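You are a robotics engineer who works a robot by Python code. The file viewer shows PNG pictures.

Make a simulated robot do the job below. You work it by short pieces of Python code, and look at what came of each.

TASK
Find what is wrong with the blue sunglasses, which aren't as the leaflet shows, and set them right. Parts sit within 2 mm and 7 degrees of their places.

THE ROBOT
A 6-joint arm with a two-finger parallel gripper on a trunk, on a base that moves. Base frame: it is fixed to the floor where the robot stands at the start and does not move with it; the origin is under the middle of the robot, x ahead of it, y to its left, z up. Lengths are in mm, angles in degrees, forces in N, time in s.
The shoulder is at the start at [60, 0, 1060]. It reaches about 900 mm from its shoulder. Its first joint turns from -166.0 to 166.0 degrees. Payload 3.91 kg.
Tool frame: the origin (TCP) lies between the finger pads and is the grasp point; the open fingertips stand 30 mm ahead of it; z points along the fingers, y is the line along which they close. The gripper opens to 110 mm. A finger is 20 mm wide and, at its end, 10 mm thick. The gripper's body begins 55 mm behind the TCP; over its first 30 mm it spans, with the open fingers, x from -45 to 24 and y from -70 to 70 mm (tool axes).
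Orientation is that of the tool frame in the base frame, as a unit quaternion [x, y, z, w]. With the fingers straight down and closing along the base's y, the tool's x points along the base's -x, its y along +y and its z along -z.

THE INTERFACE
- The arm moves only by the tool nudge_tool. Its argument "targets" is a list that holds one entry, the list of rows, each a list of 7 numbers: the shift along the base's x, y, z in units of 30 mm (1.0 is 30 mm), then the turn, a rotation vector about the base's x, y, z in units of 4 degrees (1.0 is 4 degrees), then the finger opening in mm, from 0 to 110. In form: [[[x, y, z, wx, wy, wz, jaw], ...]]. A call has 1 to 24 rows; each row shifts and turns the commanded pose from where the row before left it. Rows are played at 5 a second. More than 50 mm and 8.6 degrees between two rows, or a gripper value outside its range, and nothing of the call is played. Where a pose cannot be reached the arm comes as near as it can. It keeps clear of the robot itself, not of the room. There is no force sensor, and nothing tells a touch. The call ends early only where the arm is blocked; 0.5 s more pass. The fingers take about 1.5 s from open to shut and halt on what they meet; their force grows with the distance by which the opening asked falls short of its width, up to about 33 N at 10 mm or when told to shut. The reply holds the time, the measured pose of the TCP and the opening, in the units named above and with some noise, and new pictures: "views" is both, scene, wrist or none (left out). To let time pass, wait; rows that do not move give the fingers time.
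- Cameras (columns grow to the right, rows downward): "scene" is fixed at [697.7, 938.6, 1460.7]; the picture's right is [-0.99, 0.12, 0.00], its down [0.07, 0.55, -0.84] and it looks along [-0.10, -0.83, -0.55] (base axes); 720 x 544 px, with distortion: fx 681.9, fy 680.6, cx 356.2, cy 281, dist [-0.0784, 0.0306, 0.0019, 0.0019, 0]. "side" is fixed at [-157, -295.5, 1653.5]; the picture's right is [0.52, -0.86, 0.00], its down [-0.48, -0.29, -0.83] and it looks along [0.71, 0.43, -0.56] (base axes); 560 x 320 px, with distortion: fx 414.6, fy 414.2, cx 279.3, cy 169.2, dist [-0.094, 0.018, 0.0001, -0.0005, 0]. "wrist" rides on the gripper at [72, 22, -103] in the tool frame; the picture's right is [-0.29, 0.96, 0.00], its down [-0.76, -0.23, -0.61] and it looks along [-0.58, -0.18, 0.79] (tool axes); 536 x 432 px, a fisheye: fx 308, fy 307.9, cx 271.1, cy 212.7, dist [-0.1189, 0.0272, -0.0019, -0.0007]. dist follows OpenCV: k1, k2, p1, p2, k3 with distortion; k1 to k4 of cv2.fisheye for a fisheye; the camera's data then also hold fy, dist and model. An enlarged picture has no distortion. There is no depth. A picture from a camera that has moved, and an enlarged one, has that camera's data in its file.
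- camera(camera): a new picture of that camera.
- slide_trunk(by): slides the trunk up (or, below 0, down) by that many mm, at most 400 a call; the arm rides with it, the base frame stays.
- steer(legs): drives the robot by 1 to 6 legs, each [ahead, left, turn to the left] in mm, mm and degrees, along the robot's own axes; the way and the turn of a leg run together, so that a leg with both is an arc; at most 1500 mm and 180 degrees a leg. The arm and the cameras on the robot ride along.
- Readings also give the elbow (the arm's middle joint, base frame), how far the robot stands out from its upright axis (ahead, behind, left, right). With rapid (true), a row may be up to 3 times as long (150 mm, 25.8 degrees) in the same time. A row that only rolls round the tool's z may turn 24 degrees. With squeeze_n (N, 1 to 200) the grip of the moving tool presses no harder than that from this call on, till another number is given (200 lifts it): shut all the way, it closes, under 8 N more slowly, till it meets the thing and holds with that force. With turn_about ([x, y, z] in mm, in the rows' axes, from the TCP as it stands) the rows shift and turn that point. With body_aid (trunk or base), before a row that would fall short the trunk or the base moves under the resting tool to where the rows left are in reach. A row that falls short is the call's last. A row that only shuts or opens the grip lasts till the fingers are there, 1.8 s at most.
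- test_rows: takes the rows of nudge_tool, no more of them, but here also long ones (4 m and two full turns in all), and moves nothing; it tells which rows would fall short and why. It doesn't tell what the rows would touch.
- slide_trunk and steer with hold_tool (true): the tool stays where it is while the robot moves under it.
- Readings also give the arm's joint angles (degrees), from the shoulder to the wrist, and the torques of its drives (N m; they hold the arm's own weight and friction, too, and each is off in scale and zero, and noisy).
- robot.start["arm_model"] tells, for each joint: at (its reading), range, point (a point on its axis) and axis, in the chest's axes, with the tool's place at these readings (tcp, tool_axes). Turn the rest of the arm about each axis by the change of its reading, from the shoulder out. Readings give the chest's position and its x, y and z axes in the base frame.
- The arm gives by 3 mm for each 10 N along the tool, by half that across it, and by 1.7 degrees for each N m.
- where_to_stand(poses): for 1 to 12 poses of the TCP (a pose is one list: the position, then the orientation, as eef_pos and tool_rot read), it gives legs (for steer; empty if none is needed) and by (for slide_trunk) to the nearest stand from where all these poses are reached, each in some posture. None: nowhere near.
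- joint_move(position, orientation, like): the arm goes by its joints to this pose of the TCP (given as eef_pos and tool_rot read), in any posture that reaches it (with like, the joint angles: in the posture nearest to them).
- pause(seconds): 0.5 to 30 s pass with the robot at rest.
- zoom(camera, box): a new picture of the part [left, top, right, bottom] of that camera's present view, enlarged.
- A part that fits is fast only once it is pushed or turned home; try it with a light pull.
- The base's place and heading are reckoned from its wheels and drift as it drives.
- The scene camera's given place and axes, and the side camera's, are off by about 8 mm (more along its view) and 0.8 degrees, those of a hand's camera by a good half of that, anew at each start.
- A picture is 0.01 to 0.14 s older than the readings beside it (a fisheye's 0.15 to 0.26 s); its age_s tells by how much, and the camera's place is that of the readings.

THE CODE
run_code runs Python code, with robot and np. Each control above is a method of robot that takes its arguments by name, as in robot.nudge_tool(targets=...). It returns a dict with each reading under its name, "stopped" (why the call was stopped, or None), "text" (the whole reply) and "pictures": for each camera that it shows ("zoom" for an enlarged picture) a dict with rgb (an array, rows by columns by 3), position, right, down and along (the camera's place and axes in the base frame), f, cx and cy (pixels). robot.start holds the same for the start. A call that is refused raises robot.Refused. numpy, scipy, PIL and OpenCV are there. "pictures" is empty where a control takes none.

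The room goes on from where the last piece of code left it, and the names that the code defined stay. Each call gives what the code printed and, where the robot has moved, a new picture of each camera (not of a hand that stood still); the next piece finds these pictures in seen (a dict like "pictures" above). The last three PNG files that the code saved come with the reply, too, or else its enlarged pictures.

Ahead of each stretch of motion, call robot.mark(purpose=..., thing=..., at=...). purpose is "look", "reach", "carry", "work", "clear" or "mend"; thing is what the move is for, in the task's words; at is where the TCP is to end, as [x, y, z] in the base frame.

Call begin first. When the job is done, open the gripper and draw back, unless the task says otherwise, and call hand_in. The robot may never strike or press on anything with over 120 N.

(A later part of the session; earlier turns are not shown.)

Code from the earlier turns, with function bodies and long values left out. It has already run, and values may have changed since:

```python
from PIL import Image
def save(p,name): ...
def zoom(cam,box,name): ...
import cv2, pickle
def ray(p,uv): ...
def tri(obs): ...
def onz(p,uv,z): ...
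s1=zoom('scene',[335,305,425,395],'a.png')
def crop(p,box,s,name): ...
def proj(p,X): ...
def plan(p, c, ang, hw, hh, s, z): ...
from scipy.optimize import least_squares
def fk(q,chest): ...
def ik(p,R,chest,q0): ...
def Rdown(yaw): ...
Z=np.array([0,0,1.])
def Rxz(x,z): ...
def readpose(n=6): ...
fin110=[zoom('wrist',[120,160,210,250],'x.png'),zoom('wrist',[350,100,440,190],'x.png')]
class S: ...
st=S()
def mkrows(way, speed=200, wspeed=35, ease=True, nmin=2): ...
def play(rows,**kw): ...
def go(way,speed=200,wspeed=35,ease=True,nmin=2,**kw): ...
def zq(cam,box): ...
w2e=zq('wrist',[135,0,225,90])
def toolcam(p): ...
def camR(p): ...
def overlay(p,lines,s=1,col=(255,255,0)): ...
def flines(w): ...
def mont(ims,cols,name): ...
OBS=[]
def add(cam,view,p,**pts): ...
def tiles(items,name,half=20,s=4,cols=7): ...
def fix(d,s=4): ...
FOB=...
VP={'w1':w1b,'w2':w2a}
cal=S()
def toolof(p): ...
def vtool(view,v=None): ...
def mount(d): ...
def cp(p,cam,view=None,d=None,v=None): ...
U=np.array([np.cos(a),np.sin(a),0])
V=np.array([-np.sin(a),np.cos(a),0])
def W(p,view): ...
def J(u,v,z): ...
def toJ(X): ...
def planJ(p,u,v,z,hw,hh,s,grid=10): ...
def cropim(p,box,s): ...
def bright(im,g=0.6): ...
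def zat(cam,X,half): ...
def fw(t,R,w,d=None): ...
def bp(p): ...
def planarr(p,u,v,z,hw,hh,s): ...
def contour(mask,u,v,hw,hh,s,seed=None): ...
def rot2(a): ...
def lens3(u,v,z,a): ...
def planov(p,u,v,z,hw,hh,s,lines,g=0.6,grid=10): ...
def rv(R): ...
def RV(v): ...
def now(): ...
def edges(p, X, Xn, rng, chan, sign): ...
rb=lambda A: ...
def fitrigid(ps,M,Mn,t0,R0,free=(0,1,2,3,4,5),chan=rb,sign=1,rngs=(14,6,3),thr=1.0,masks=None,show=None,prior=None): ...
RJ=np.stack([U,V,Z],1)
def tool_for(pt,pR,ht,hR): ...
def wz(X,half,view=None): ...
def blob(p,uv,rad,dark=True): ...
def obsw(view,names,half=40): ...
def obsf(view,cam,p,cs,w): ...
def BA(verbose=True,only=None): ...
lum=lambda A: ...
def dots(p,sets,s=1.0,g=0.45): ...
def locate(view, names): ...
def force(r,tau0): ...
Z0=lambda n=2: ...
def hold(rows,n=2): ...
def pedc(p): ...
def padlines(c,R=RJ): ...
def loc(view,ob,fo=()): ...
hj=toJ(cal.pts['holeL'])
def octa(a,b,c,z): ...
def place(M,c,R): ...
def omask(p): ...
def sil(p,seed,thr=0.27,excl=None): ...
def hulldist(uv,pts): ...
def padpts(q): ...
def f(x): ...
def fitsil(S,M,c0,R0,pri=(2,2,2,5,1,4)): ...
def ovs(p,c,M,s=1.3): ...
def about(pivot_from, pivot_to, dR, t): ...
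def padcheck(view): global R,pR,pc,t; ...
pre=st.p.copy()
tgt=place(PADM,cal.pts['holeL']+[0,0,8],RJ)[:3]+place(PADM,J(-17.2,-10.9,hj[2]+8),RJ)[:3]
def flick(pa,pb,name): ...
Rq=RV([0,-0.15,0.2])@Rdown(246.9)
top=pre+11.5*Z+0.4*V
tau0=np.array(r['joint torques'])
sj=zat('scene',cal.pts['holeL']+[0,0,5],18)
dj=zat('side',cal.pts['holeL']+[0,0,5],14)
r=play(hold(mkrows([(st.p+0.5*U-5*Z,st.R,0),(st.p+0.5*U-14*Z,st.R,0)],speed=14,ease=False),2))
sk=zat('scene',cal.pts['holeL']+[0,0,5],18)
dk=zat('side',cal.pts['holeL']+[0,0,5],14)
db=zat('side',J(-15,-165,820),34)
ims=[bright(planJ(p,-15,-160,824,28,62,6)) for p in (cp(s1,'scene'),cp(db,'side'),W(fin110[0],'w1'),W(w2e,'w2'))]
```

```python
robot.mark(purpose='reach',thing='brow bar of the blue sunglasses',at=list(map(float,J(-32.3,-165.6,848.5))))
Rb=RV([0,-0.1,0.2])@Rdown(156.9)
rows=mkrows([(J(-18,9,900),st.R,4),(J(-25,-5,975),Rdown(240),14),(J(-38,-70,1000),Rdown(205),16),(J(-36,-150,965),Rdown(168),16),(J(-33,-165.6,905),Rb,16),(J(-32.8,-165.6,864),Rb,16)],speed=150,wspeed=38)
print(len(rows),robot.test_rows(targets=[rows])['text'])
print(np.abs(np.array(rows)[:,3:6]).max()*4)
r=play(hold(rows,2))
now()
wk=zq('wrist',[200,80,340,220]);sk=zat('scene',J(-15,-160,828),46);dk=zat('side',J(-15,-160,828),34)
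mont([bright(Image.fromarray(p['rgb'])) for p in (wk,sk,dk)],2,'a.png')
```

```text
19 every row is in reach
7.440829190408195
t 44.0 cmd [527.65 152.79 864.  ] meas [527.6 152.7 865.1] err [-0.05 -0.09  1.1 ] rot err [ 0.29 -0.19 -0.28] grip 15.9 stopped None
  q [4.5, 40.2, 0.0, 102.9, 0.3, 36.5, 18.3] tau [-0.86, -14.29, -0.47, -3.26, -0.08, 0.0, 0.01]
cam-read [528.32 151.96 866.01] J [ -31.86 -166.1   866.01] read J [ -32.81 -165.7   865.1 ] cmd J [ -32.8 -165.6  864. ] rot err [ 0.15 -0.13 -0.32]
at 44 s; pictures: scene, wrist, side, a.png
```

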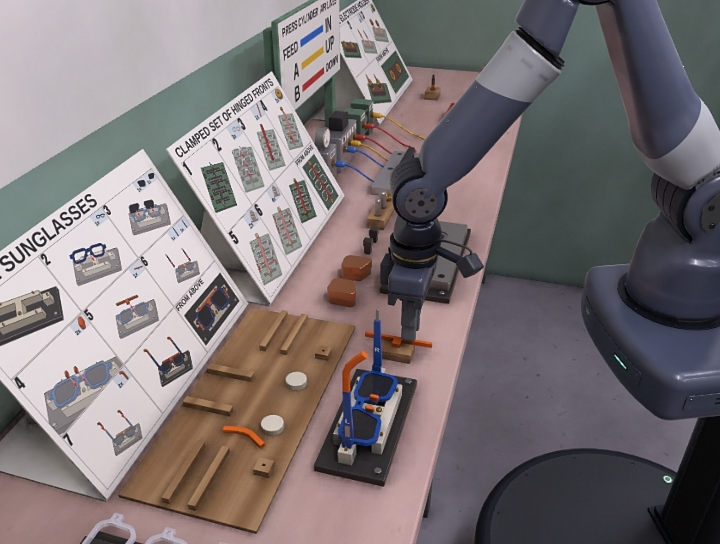

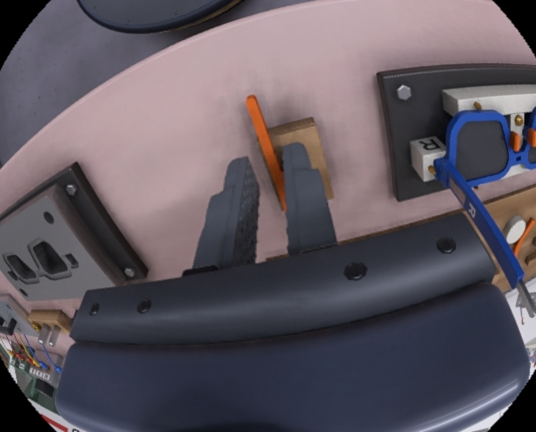

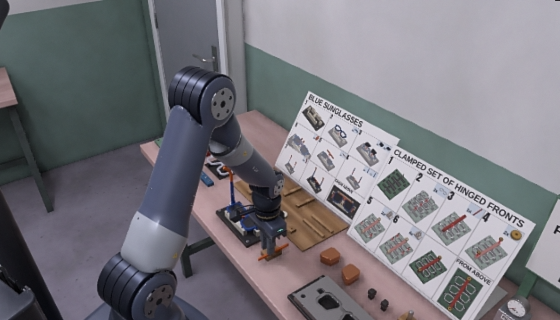

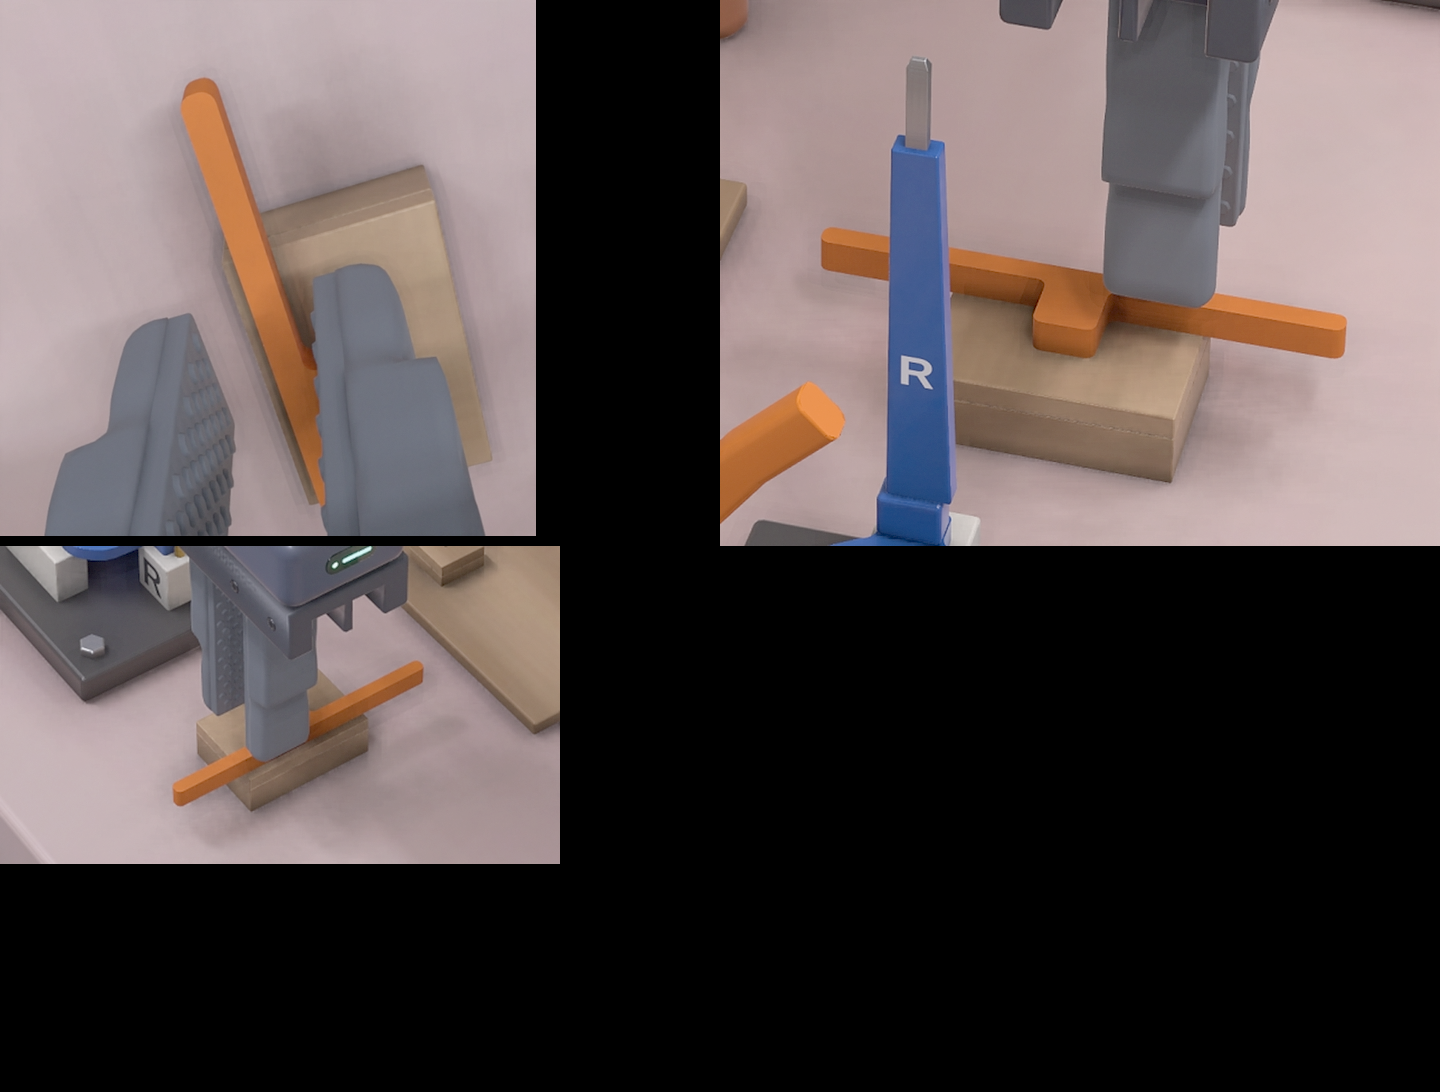

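```python
n0=len(OBS);T=obsw('wk',['boltR']);VP['wk']=wk
add('wrist','wk',wk,hA=(435,197));add('scene','s',sk,hA=(456,421));add('side','d',dk,hA=(197,176),boltR=(93,98))
add('wrist','w2',w2e,hA=(953-536,648-536))
wc_=wz(cal.pts['cpin'],25);add('wrist','wk',wc_,cpin=proj(W(wc_,None),cal.pts['cpin'])[0])
fo=[('scene','wk',sk,1,-1,16,(501,224)),('side','wk',dk,1,1,16,(218,169))]
tiles([(bp(o[2]),o[4],f'{n0+i} {o[1]} {o[3]}') for i,o in enumerate(OBS[n0:])]+[(bp(o[2]),o[6],f'{o[0]} {o[3]} {o[4]}') for o in fo],'a.png',half=45,s=3,cols=5)
```

```text
at 44 s; pictures: a.png
```

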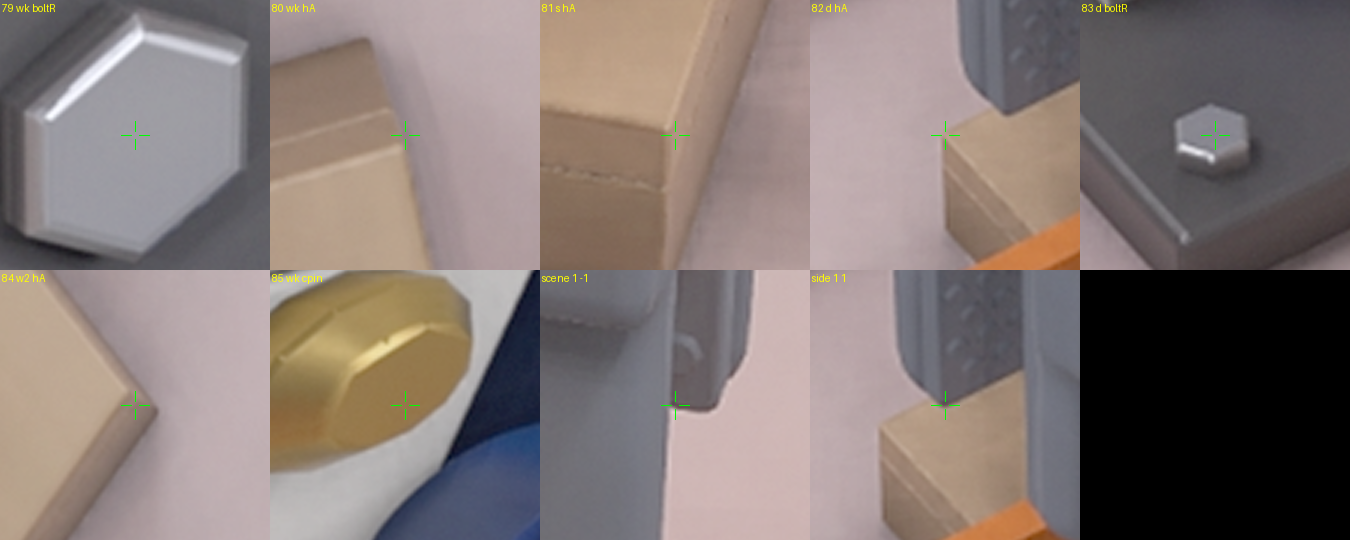

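```python
fix({79:(6,10),80:(-1,9),81:(-5,-1),82:(0,2),83:(-3,-2),84:(-5,-18),85:(-8,-17)},3)
for o,dv in zip(fo,[(38,7),(0,0)]): FOB.append(o[:6]+(np.array(o[6])+np.array(dv)/3,))
BA(False);zt=cal.pts['holeB'][2];print(cal.d['wrist'].round(2),toJ(cal.pts['hA']))
t,R=vtool('wk');print('tool',toJ(t),'cmd',toJ(st.p),rv(R@st.R.T).round(2),rv(R@Rdown(156.9).T).round(2))
def rrect(x0,x1,y0,y1,r_):
    o=[]
    for cx,cy,a0 in [(x1-r_,y1-r_,0),(x0+r_,y1-r_,90),(x0+r_,y0+r_,180),(x1-r_,y0+r_,270)]:
        for a_ in np.radians(a0+np.array([0,30,60,90])): o.append((cx+r_*np.cos(a_),cy+r_*np.sin(a_)))
    return np.array(o+o[:1])
def barm(q):
    # bar frame as fitted: x = up the glasses (u), y = along (v), origin on the top face at the arm's middle
    L,w,h,tw,td=q;A=rrect(-w/2,w/2,-L/2,L/2,1.8);B=rrect(-td,0,-tw/2,tw/2,1.8)
    return [[np.c_[o,np.full(len(o),z)] for z in(0,-h)] for o in(A,B)]
def silall(p,thr=0.25,minlen=60,box=None):
    m=(omask(p)>thr).astype(np.uint8)
    c=np.vstack([c[:,0] for c in cv2.findContours(m,cv2.RETR_EXTERNAL,cv2.CHAIN_APPROX_NONE)[0] if len(c)>minlen]).astype(float)
    H_,W_=m.shape;c=c[(c[:,0]>2)&(c[:,1]>2)&(c[:,0]<W_-3)&(c[:,1]<H_-3)]
    return c[::3]
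def bardist(p,c,q,t,R): return np.min([hulldist(proj(p,np.vstack(m)@R.T+t),c) for m in barm(q)],0)+0.4
Rb0=RV([0,0,-90])@RJ;tb0=J(-13.5,-165.6,823.2);q0=np.array([103.5,5,7,12.5,15.2])
Sb=[(p,silall(p)) for p in (cp(s1,'scene'),cp(sk,'scene'),cp(db,'side'),cp(dk,'side'),W(wk,'wk'),W(w2e,'w2'))]
Sb=[(p,c[np.abs(bardist(p,c,q0,tb0,Rb0))<8]) for p,c in Sb]
def f(x): return np.concatenate([bardist(p,c,x[:5],tb0+x[5:8],RV([0,0,x[8]])@Rb0) for p,c in Sb])
s=least_squares(f,np.r_[q0,0,0,0,0],loss='cauchy',f_scale=0.8);bq=s.x[:5];tb=tb0+s.x[5:8];Rbar=RV([0,0,s.x[8]])@Rb0
print(s.x.round(2),toJ(tb),np.median(np.abs(s.fun)))
def barl(t,R): return [o@R.T+t for m in barm(bq) for o in m]
mont([bright(overlay(p,barl(tb,Rbar))) for p,c in (Sb[1],Sb[4],Sb[2],Sb[5])],2,'a.png')
```

```text
cost 113.4509667006256 n 177
fingers [-0.1 -1.1 -0.4 -0.5 -1.2 -1.3  0.7  0.4]
[-1.36  0.7   0.39  0.44  0.01  0.2 ] [ -38.31 -137.92  815.45]
tool [ -31.29 -165.71  865.91] cmd [ -32.72 -165.6   864.  ] [ 0.18 -0.21 -0.37] [ 0.18 -0.31 -0.17]
[ 1.0366e+02  5.0300e+00  6.8800e+00  1.2860e+01  1.5360e+01  1.6000e-01
 -4.8000e-01  1.0000e-02  1.1000e-01] [ -13.16 -165.98  823.21] 0.4328315443826881
at 44 s; pictures: a.png
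```

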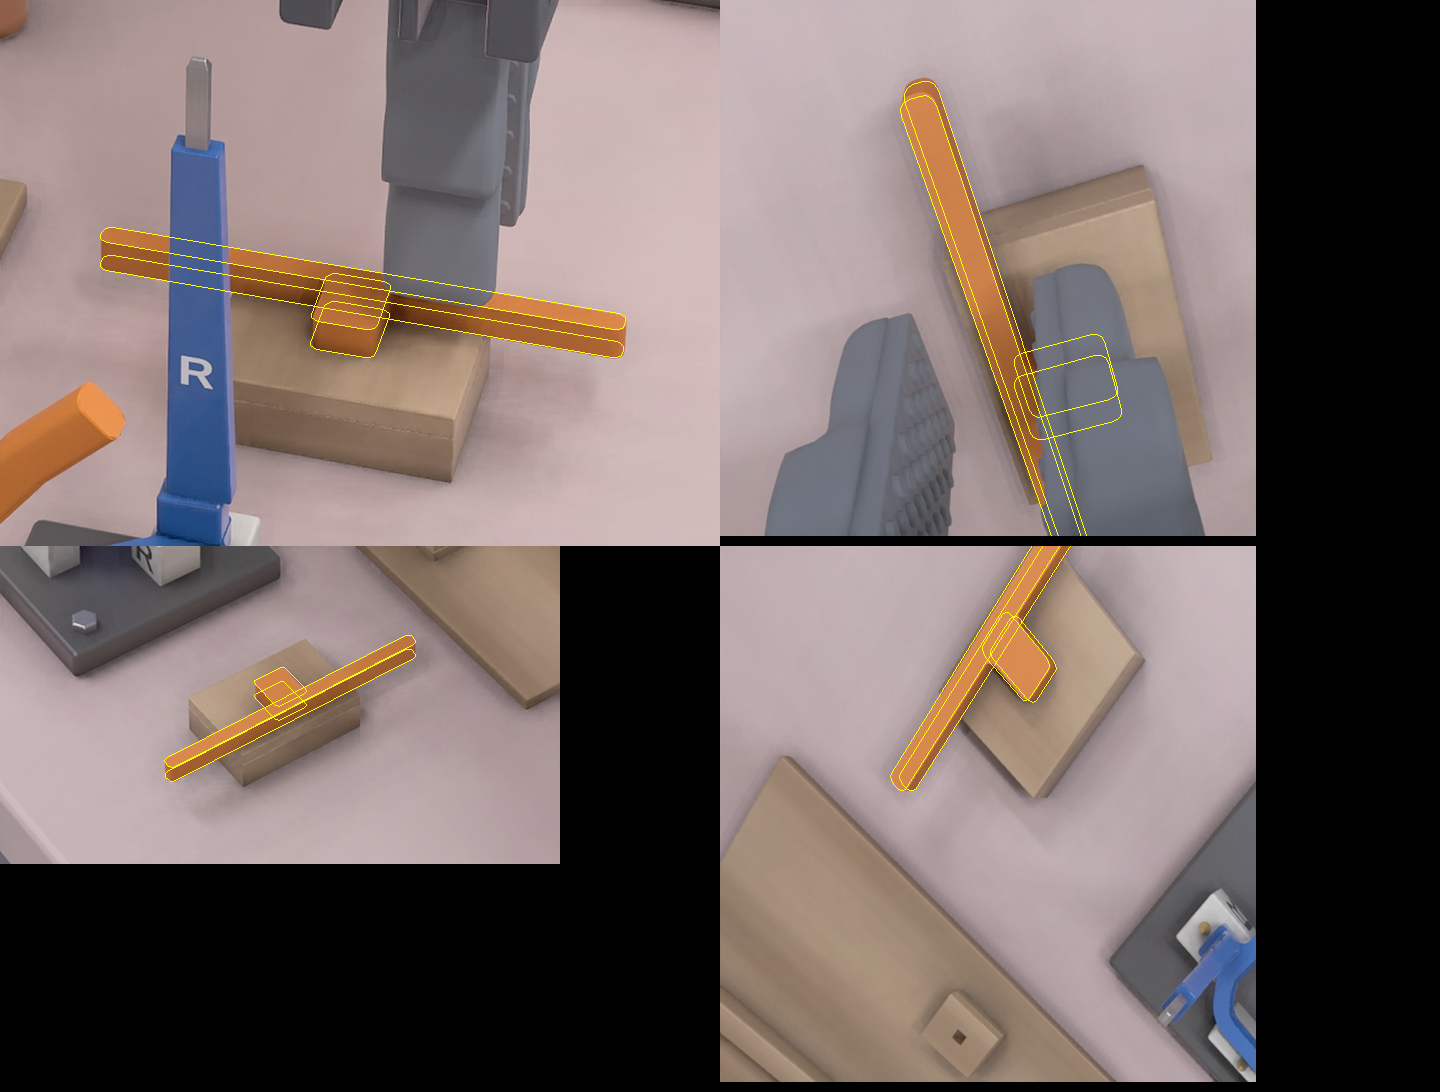

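```python
goal=J(-32.4,-166.0,848.3);gR=Rdown(157.0)
r=play(hold(mkrows([(st.p+goal-t,gR@R.T@st.R,12)],speed=35,nmin=4),2))
now()
wl=zq('wrist',[200,80,340,220]);sl=zat('scene',J(-15,-160,828),46)
def barintool(w_,t0,R0,free=(0,1,2)):
    p=W(w_,None);c=silall(p);c=c[np.abs(bardist(p,c,bq,t0,R0))<14]
    free=list(free)
    def un(y): x=np.zeros(6);x[free]=y;return t0+x[:3],RV(x[3:])@R0
    s=least_squares(lambda y:np.r_[bardist(p,c,bq,*un(y)),y/0.7],np.zeros(len(free)),loss='cauchy',f_scale=0.8);print(s.x.round(2),np.median(np.abs(s.fun)))
    t_,R_=un(s.x);tt,Rt=toolof(w_);return Rt.T@(t_-tt),Rt.T@R_
print(barintool(wl,tb,Rbar)[0])
t,R=toolof(wl)
mont([bright(overlay(W(wl,None),barl(tb,Rbar)+[[cal.pts['hA']]])),bright(overlay(cp(sl,'scene'),fw(t,R,12)))],2,'a.png')
```

```text
t 45.6 cmd [526.52 152.96 846.39] meas [525.6 150.5 846. ] err [-0.92 -2.46 -0.39] rot err [ 0.34 -0.01  0.03] grip 12.9 stopped None
  q [4.7, 43.0, 0.0, 102.7, 0.3, 34.6, 17.6] tau [-0.34, -14.64, -0.54, -3.58, 0.02, 0.08, -0.07]
cam-read [527.53 150.6  846.14] J [ -31.97 -167.66  846.14] read J [ -33.71 -168.51  846.  ] cmd J [ -33.83 -165.89  846.39] rot err [ 0.35  0.1  -0.  ]
[ 0.12 -1.39 -1.97] 0.7334221382143298
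[-19.62211592   0.27944741  24.78407633]
at 46 s; pictures: scene, wrist, side, a.png
```

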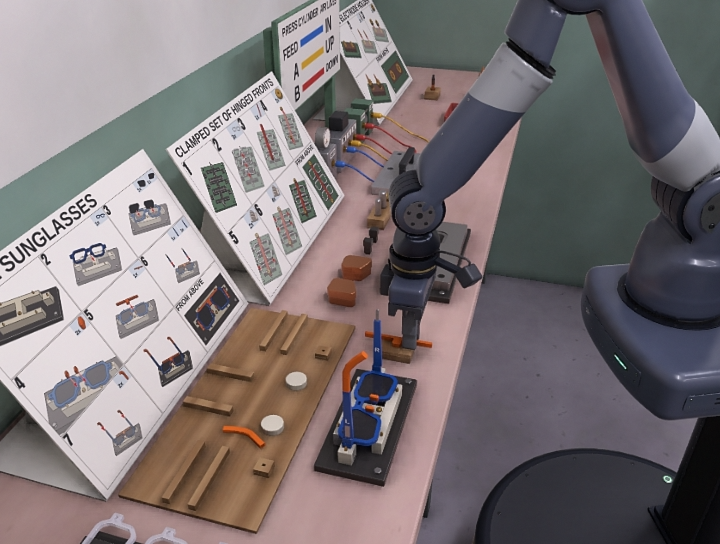

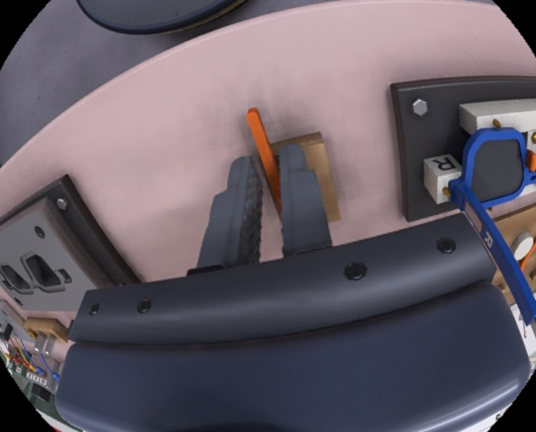

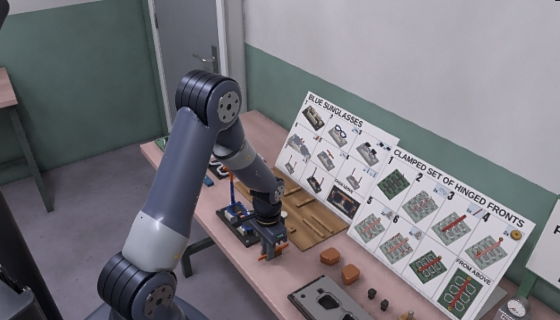

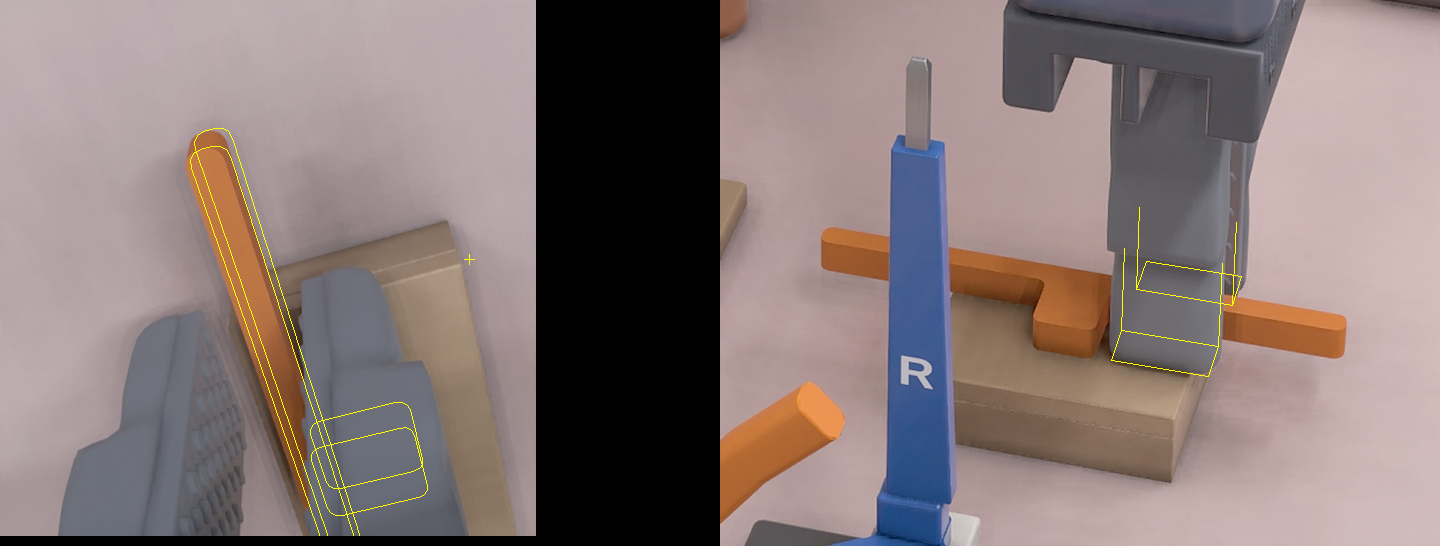

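```python
dl=zat('side',J(-30,-164,825),20)
n0=len(OBS);T=obsw('wl',['boltR']);o=OBS.pop()
wh_=wz(cal.pts['hA'],25);uvh=proj(W(wh_,None),cal.pts['hA'])[0]
wm=wz(cal.pts['core'],25) if proj(W(robot.camera(camera='wrist')['pictures']['wrist'],None),cal.pts['core'])[0][0]<520 else None
t,R=toolof(wl)
tiles(T+[(bp(wh_),uvh,'hA')],'b.png',half=60,s=3,cols=2)
bright(overlay(cp(dl,'side'),fw(t,R,12)+barl(tb,Rbar),2)).save('a.png')
```

```text
at 46 s; pictures: b.png, a.png
```

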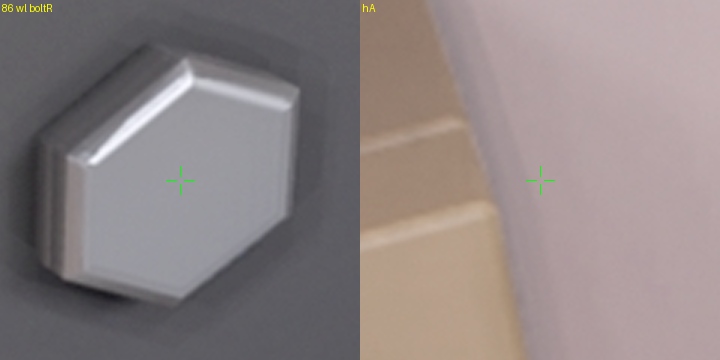

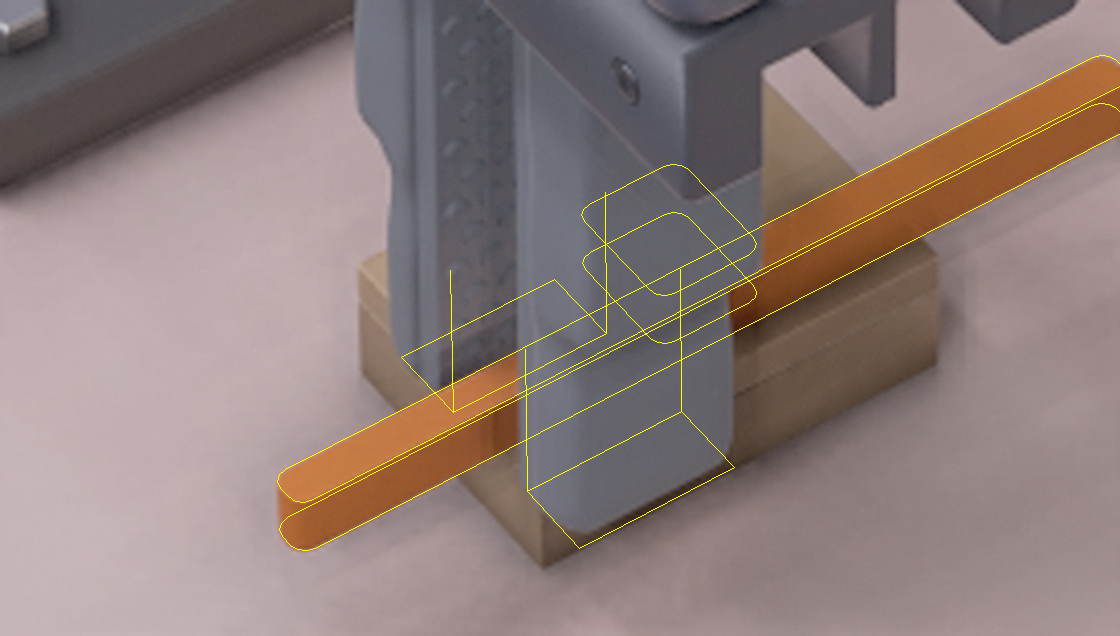

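```python
t,R=loc('wl',[(o[2],'boltR',o[4]+np.array([7,7])/3),(wh_,'hA',uvh+np.array([-45,22])/3)],[('side',dl,1,1,12,(441/2,392/2))])
print('bar in tool',R.T@(tb-t))
```

```text
wl res [ 1.   1.3 -0.7 -1.1 -0.4  1.9] v [-0.37  1.26  1.28  0.11 -0.01 -0.13] tool J [ -32.81 -166.64  847.42] cmd J [ -33.83 -165.89  846.39] rot err [ 0.47  0.09 -0.13] att [-1.000e-02  4.700e-01 -8.966e+01]
bar in tool [-19.81233487   0.48810394  24.0865496 ]
at 46 s; pictures: none, as the robot has not moved
```

```python
rows=mkrows([(st.p+0.5*V+1.1*Z,RV([0,-0.3,-0.2])@st.R,9)],nmin=2,ease=False)
r=play(hold(rows,1)+[[0,0,0,0,0,0,0]],squeeze_n=25)
wm=zq('wrist',[200,80,340,220]);sm=zat('scene',J(-15,-160,828),46);dm=zat('side',J(-15,-160,828),34)
def fitbar(ps,t0,R0,pri=(2,2,2,2,2,2),gate=10):
    Sx=[(p,silall(p)) for p in ps];Sx=[(p,c[np.abs(bardist(p,c,bq,t0,R0))<gate]) for p,c in Sx]
    un=lambda x:(t0+x[:3],RV(x[3:])@R0)
    x=np.zeros(6)
    for fs in (3,0.8): s=least_squares(lambda x:np.r_[np.concatenate([bardist(p,c,bq,*un(x)) for p,c in Sx]),x/np.array(pri)],x,loss='cauchy',f_scale=fs);x=s.x
    t_,R_=un(x);print('bar',toJ(t_),'dx',x.round(2),'med',np.median(np.abs(s.fun)).round(2));return t_,R_
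tb2,Rb2=fitbar([cp(sm,'scene'),cp(dm,'side')],tb,Rbar)
bt,bR=barintool(wm,tb2,Rb2);print(bt)
mont([bright(overlay(W(wm,None),barl(tb2,Rb2)+[[cal.pts['hA']]])),bright(overlay(cp(sm,'scene'),barl(tb2,Rb2)))],2,'a.png')
```

```text
t 46.7 cmd [526.71 153.42 847.49] meas [525.8 152.4 847.1] err [-0.91 -1.02 -0.39] rot err [ 0.27 -0.05 -0.24] grip 3.9 stopped None
  q [4.5, 42.6, 0.0, 103.1, 0.1, 34.1, 18.3] tau [-0.76, -14.8, -0.58, -3.1, -0.06, 0.14, -0.02]
bar [ -13.14 -166.03  823.39] dx [-0.   -0.06  0.19 -0.46 -0.16  0.07] med 0.37
[-0.79  0.03 -2.97] 0.35306883629147023
[-20.13761712  -0.43073478  28.22779675]
at 47 s; pictures: scene, wrist, side, a.png
```

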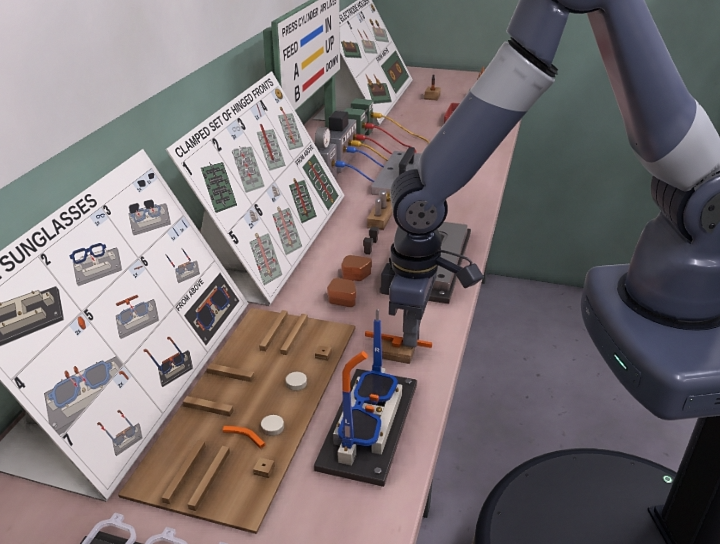

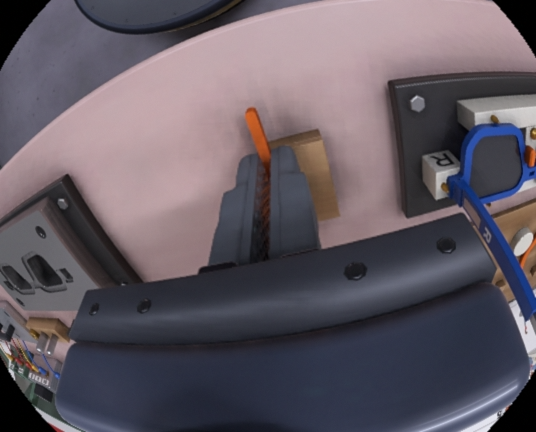

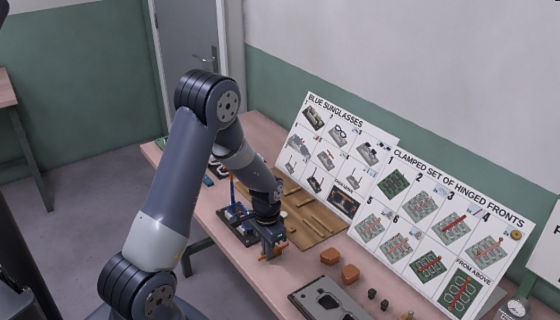

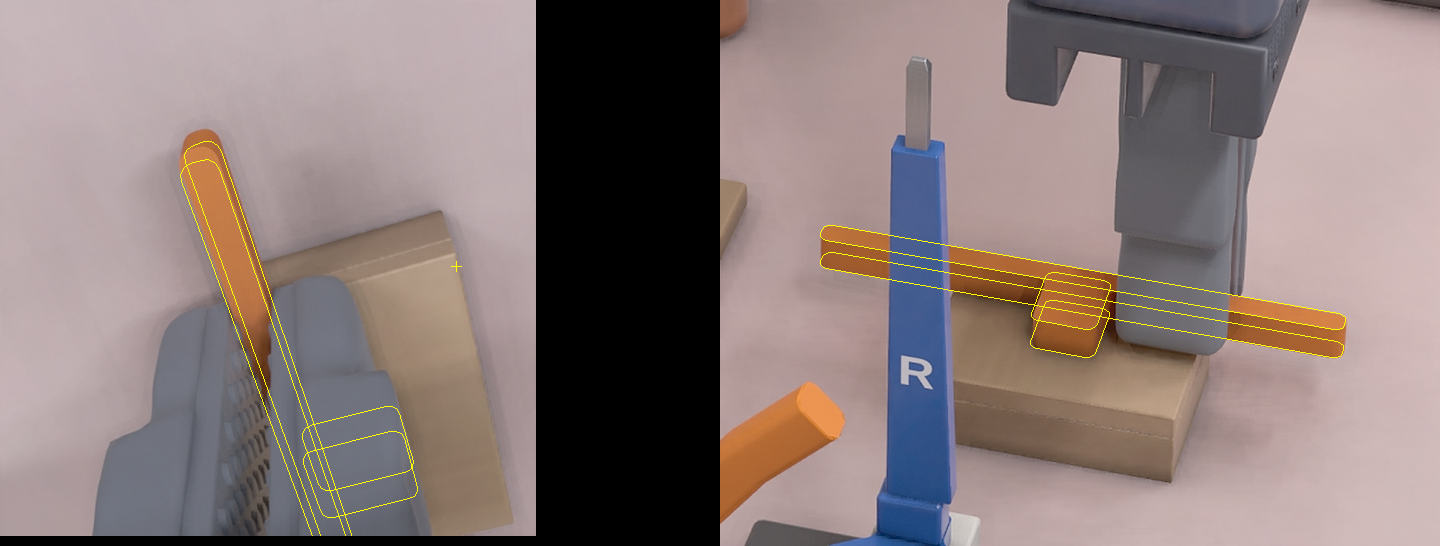

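```python
T=obsw('wm',['boltR']);o=OBS.pop()
t,R=loc('wm',[(o[2],'boltR',o[4]+np.array([7,7])/3),(wm,'hA',(453.5,254))])
bt=R.T@(tb2-t);bR=R.T@Rb2;print('bar in tool',bt.round(2),rv(bR@np.array([[0,-1,0],[-1,0,0],[0,0,-1.]]).T).round(2))
dl=zat('side',J(-30,-164,825),20)
mont([bright(overlay(cp(dl,'side'),fw(t,R,3.9)+barl(tb2,Rb2),1.3)),bright(overlay(cp(sm,'scene'),fw(t,R,3.9))),bright(overlay(W(wm,'wm'),barl(tb2,Rb2)))],3,'a.png')
```

```text
wm res [ 0.1  1.3  0.1 -1.1] v [ 1.77 -0.82  0.02  0.03 -0.04 -0.17] tool J [ -32.14 -165.99  848.63] cmd J [ -33.83 -165.39  847.49] rot err [ 0.27 -0.11 -0.46] att [ 2.300e-01 -8.000e-02 -9.019e+01]
bar in tool [-18.93  -0.05  25.28] [ 0.53 -0.18 -0.39]
at 47 s; pictures: none, as the robot has not moved
```

```python
cpos=t+R@mount(cal.d['wrist'])[0]
sc_=zat('scene',cpos-20*R[:,0],60)
L=[[cpos]]+[[cpos+R@np.array([x,0,z]) for x in(-40,-20,0,20)] for z in (10,20,30)]
bright(overlay(cp(sc_,'scene'),L)).save('a.png')
```

```text
at 47 s; pictures: a.png
```

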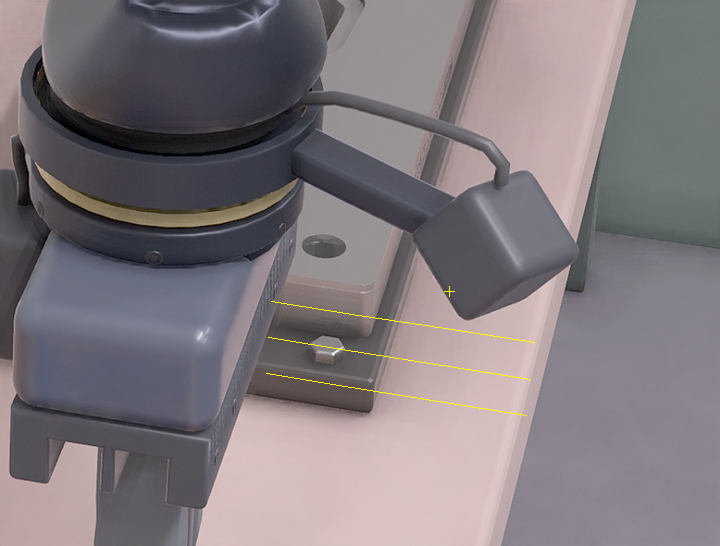

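```python
gt,gR=tool_for(J(11,0,zt+6.9),RJ,bt,bR);print(toJ(gt),rv(gR@Rdown(246.9).T))
robot.mark(purpose='carry',thing='brow bar of the blue sunglasses',at=list(map(float,gt)))
gj=toJ(gt);Rq=RV([0,-0.1,0.2])@gR
rows=mkrows([(st.p+8*Z,st.R,0)],speed=25,ease=False)
p_=st.p.copy();st.p=p_+8*Z
rows+=mkrows([(J(-30,-163,915),Rdown(162),0),(J(-15,-135,985),Rdown(190),0),(J(8,-60,1000),Rdown(228),0),(J(gj[0],gj[1]-3,960),Rq,0),(J(gj[0]-1,gj[1],900),Rq,0),(J(gj[0]-1,gj[1],878),Rq,0)],speed=140,wspeed=36);st.p=p_
print(len(rows),np.abs(np.array(rows)[:,3:6]).max()*4,robot.test_rows(targets=[rows])['text'])
r=play(hold(rows,2 if len(rows)<=22 else 24-len(rows)))
now()
wn=zq('wrist',[200,60,380,240]);sn=zat('scene',J(3,0,843),48);dn=zat('side',J(3,0,843),32)
mont([bright(Image.fromarray(p['rgb'])) for p in (wn,sn,dn)],2,'a.png')
```

```text
[ 11.06 -18.85 868.91] [ 0.03987402  0.55780152 -0.36772465]
21 7.128872861012841 every row is in reach
t 51.4 cmd [624.53 271.02 878.  ] meas [624.9 268.9 878.2] err [ 0.37 -2.12  0.2 ] rot err [-0.07  0.21  0.01] grip 3.7 stopped None
  q [-10.0, 49.0, 0.0, 80.5, 0.1, 51.0, -56.9] tau [-0.29, -17.98, -0.51, -5.38, 0.02, 0.08, -0.02]
cam-read [624.11 268.52 878.63] J [ 10.65 -21.32 878.63] read J [ 11.23 -20.66 878.2 ] cmd J [ 10.06 -18.85 878.  ] rot err [-0.13  0.23 -0.09]
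at 51 s; pictures: scene, wrist, side, a.png
```

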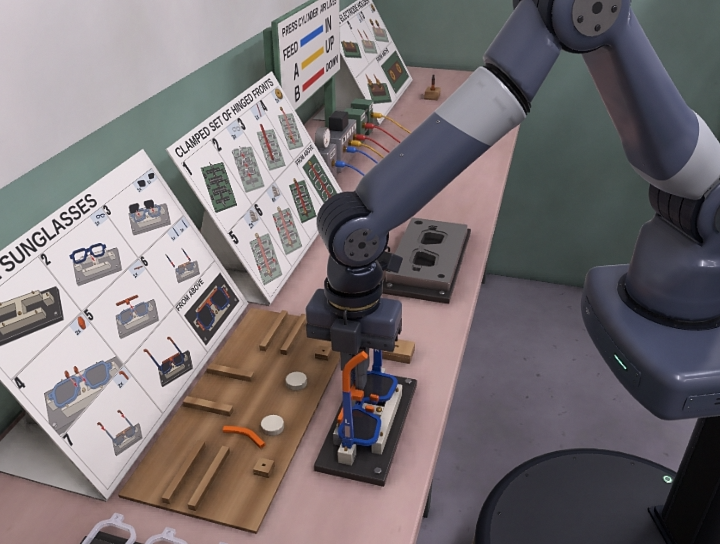

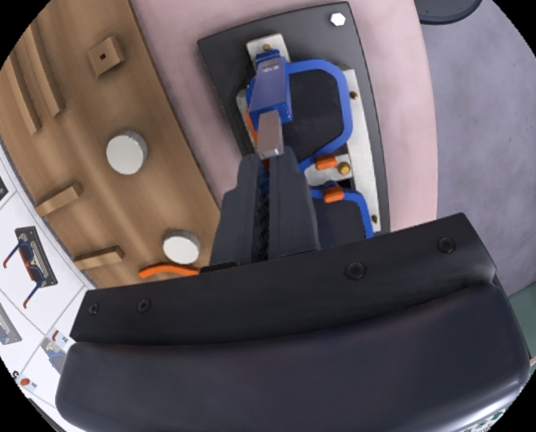

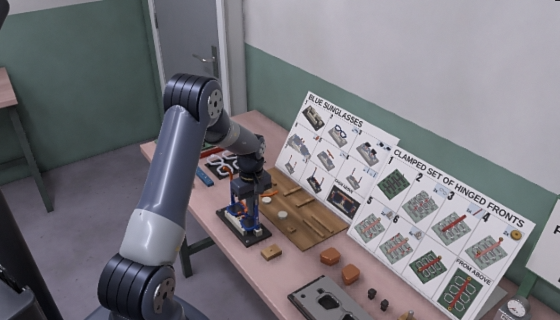

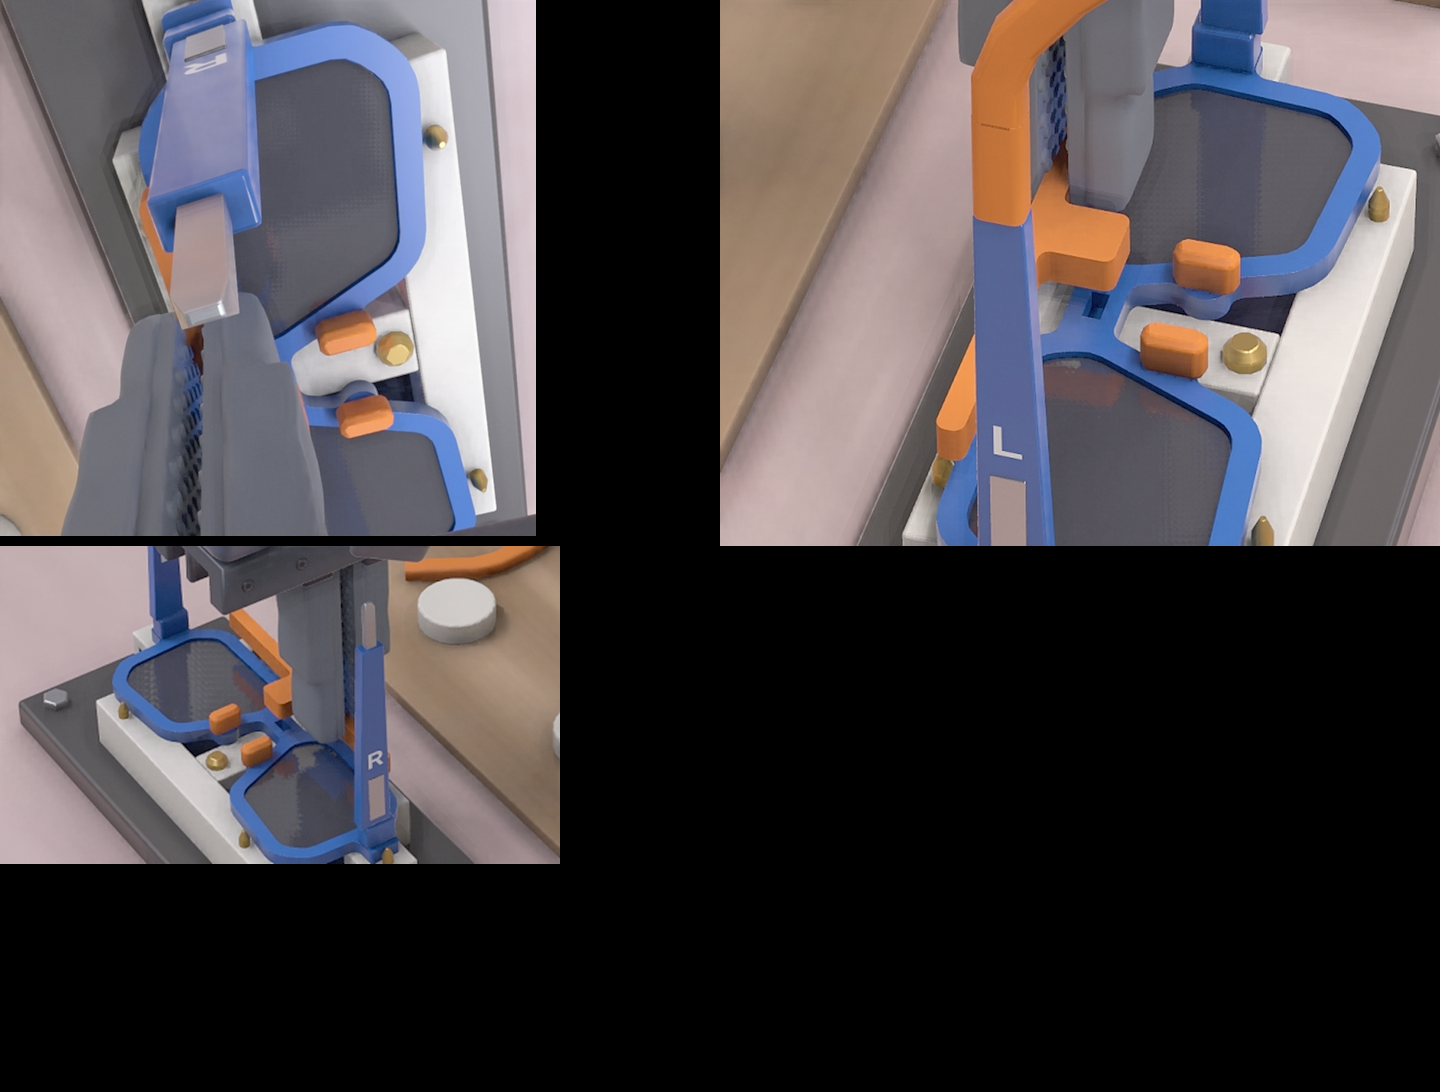

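```python
dh_=zat('side',J(-13,-155,816),14);sh_=zat('scene',J(-13,-155,816),20)
sn2=zat('scene',J(2,0,840),20);dn2=zat('side',J(2,0,840),14)
zh=823.21-6.88
mont([bright(planJ(p,-13,-155,zh,10,10,24,2)) for p in (cp(dh_,'side'),cp(sh_,'scene'))]+[bright(planJ(p,0,0,zt,10,10,24,2)) for p in (cp(dn2,'side'),cp(sn2,'scene'))],2,'a.png')
T=obsw('wn',['boltR','bh']);ob=[(o[2],o[3],o[4]) for o in OBS[-2:]];del OBS[-2:]
wp=wz(cal.pts['ped'],35);ob.append((wp,'ped',pedc(W(wp,None))));ob.append((wn,'cpin',(395.5,353)))
tiles([(bp(p),uv,n) for p,n,uv in ob],'b.png',half=45,s=3,cols=4)
t,R=loc('wn',ob);tb3,Rb3=t+R@bt,R@bR;print('bar by hand',toJ(tb3),rv(Rb3@RJ.T).round(2))
tb4,Rb4=fitbar([cp(sn,'scene'),cp(sn2,'scene'),cp(dn,'side'),cp(dn2,'side')],tb3,Rb3,gate=7);print(rv(Rb4@RJ.T).round(2))
mont([bright(overlay(p,barl(tb4,Rb4))) for p in (cp(sn,'scene'),cp(dn2,'side'),W(wn,'wn'))],3,'c.png')
```

```text
fit n 87 med 0.48 dx [-3.45 -2.87  3.08  0.    0.    0.  ]
wn res [-1.4  0.5 -0.8 -1.6  1.1 -0.4  2.3  1.9] v [ 0.32  1.02  0.54 -0.03  0.05  0.1 ] tool J [ 10.54 -20.26 879.18] cmd J [ 10.06 -18.85 878.  ] rot err [-0.16  0.28  0.01] att [-0.12  0.74 -0.16]
bar by hand [ 10.37  -1.51 853.76] [-0.16  0.18  0.21]
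bar [ 11.03  -1.08 852.51] dx [ 0.77  0.13 -1.25 -0.62  1.63 -0.92] med 0.72
[-0.78  1.81 -0.71]
at 51 s; pictures: a.png, b.png
```

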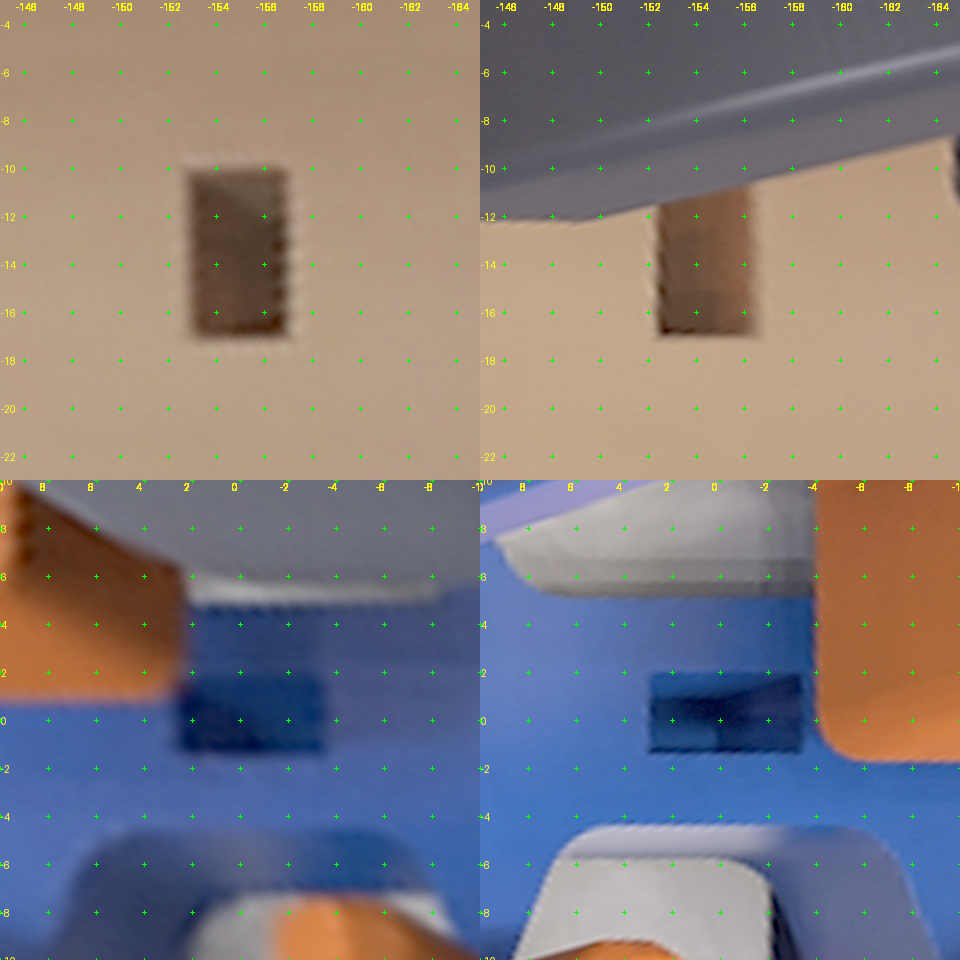

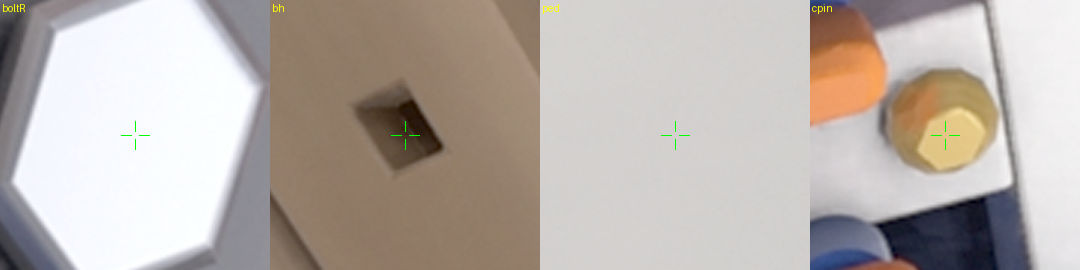

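View /workdir/runs/start0/c.png

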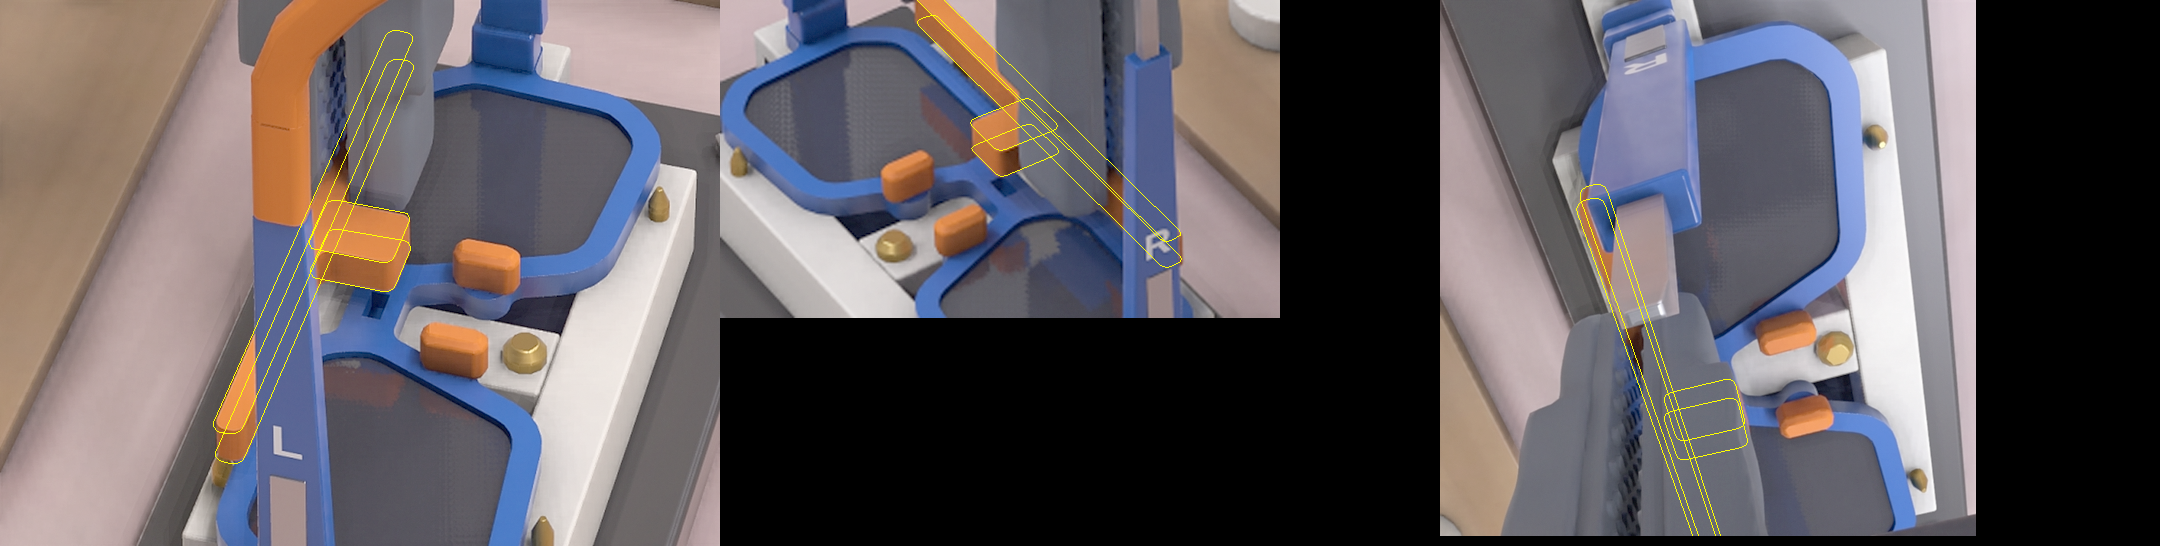

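```python
from matplotlib.path import Path
```

```text
Traceback (most recent call last):
  File "code69", line 1, in <module>
    from matplotlib.path import Path
ModuleNotFoundError: No module named 'matplotlib'
at 51 s; pictures: none, as the robot has not moved
```

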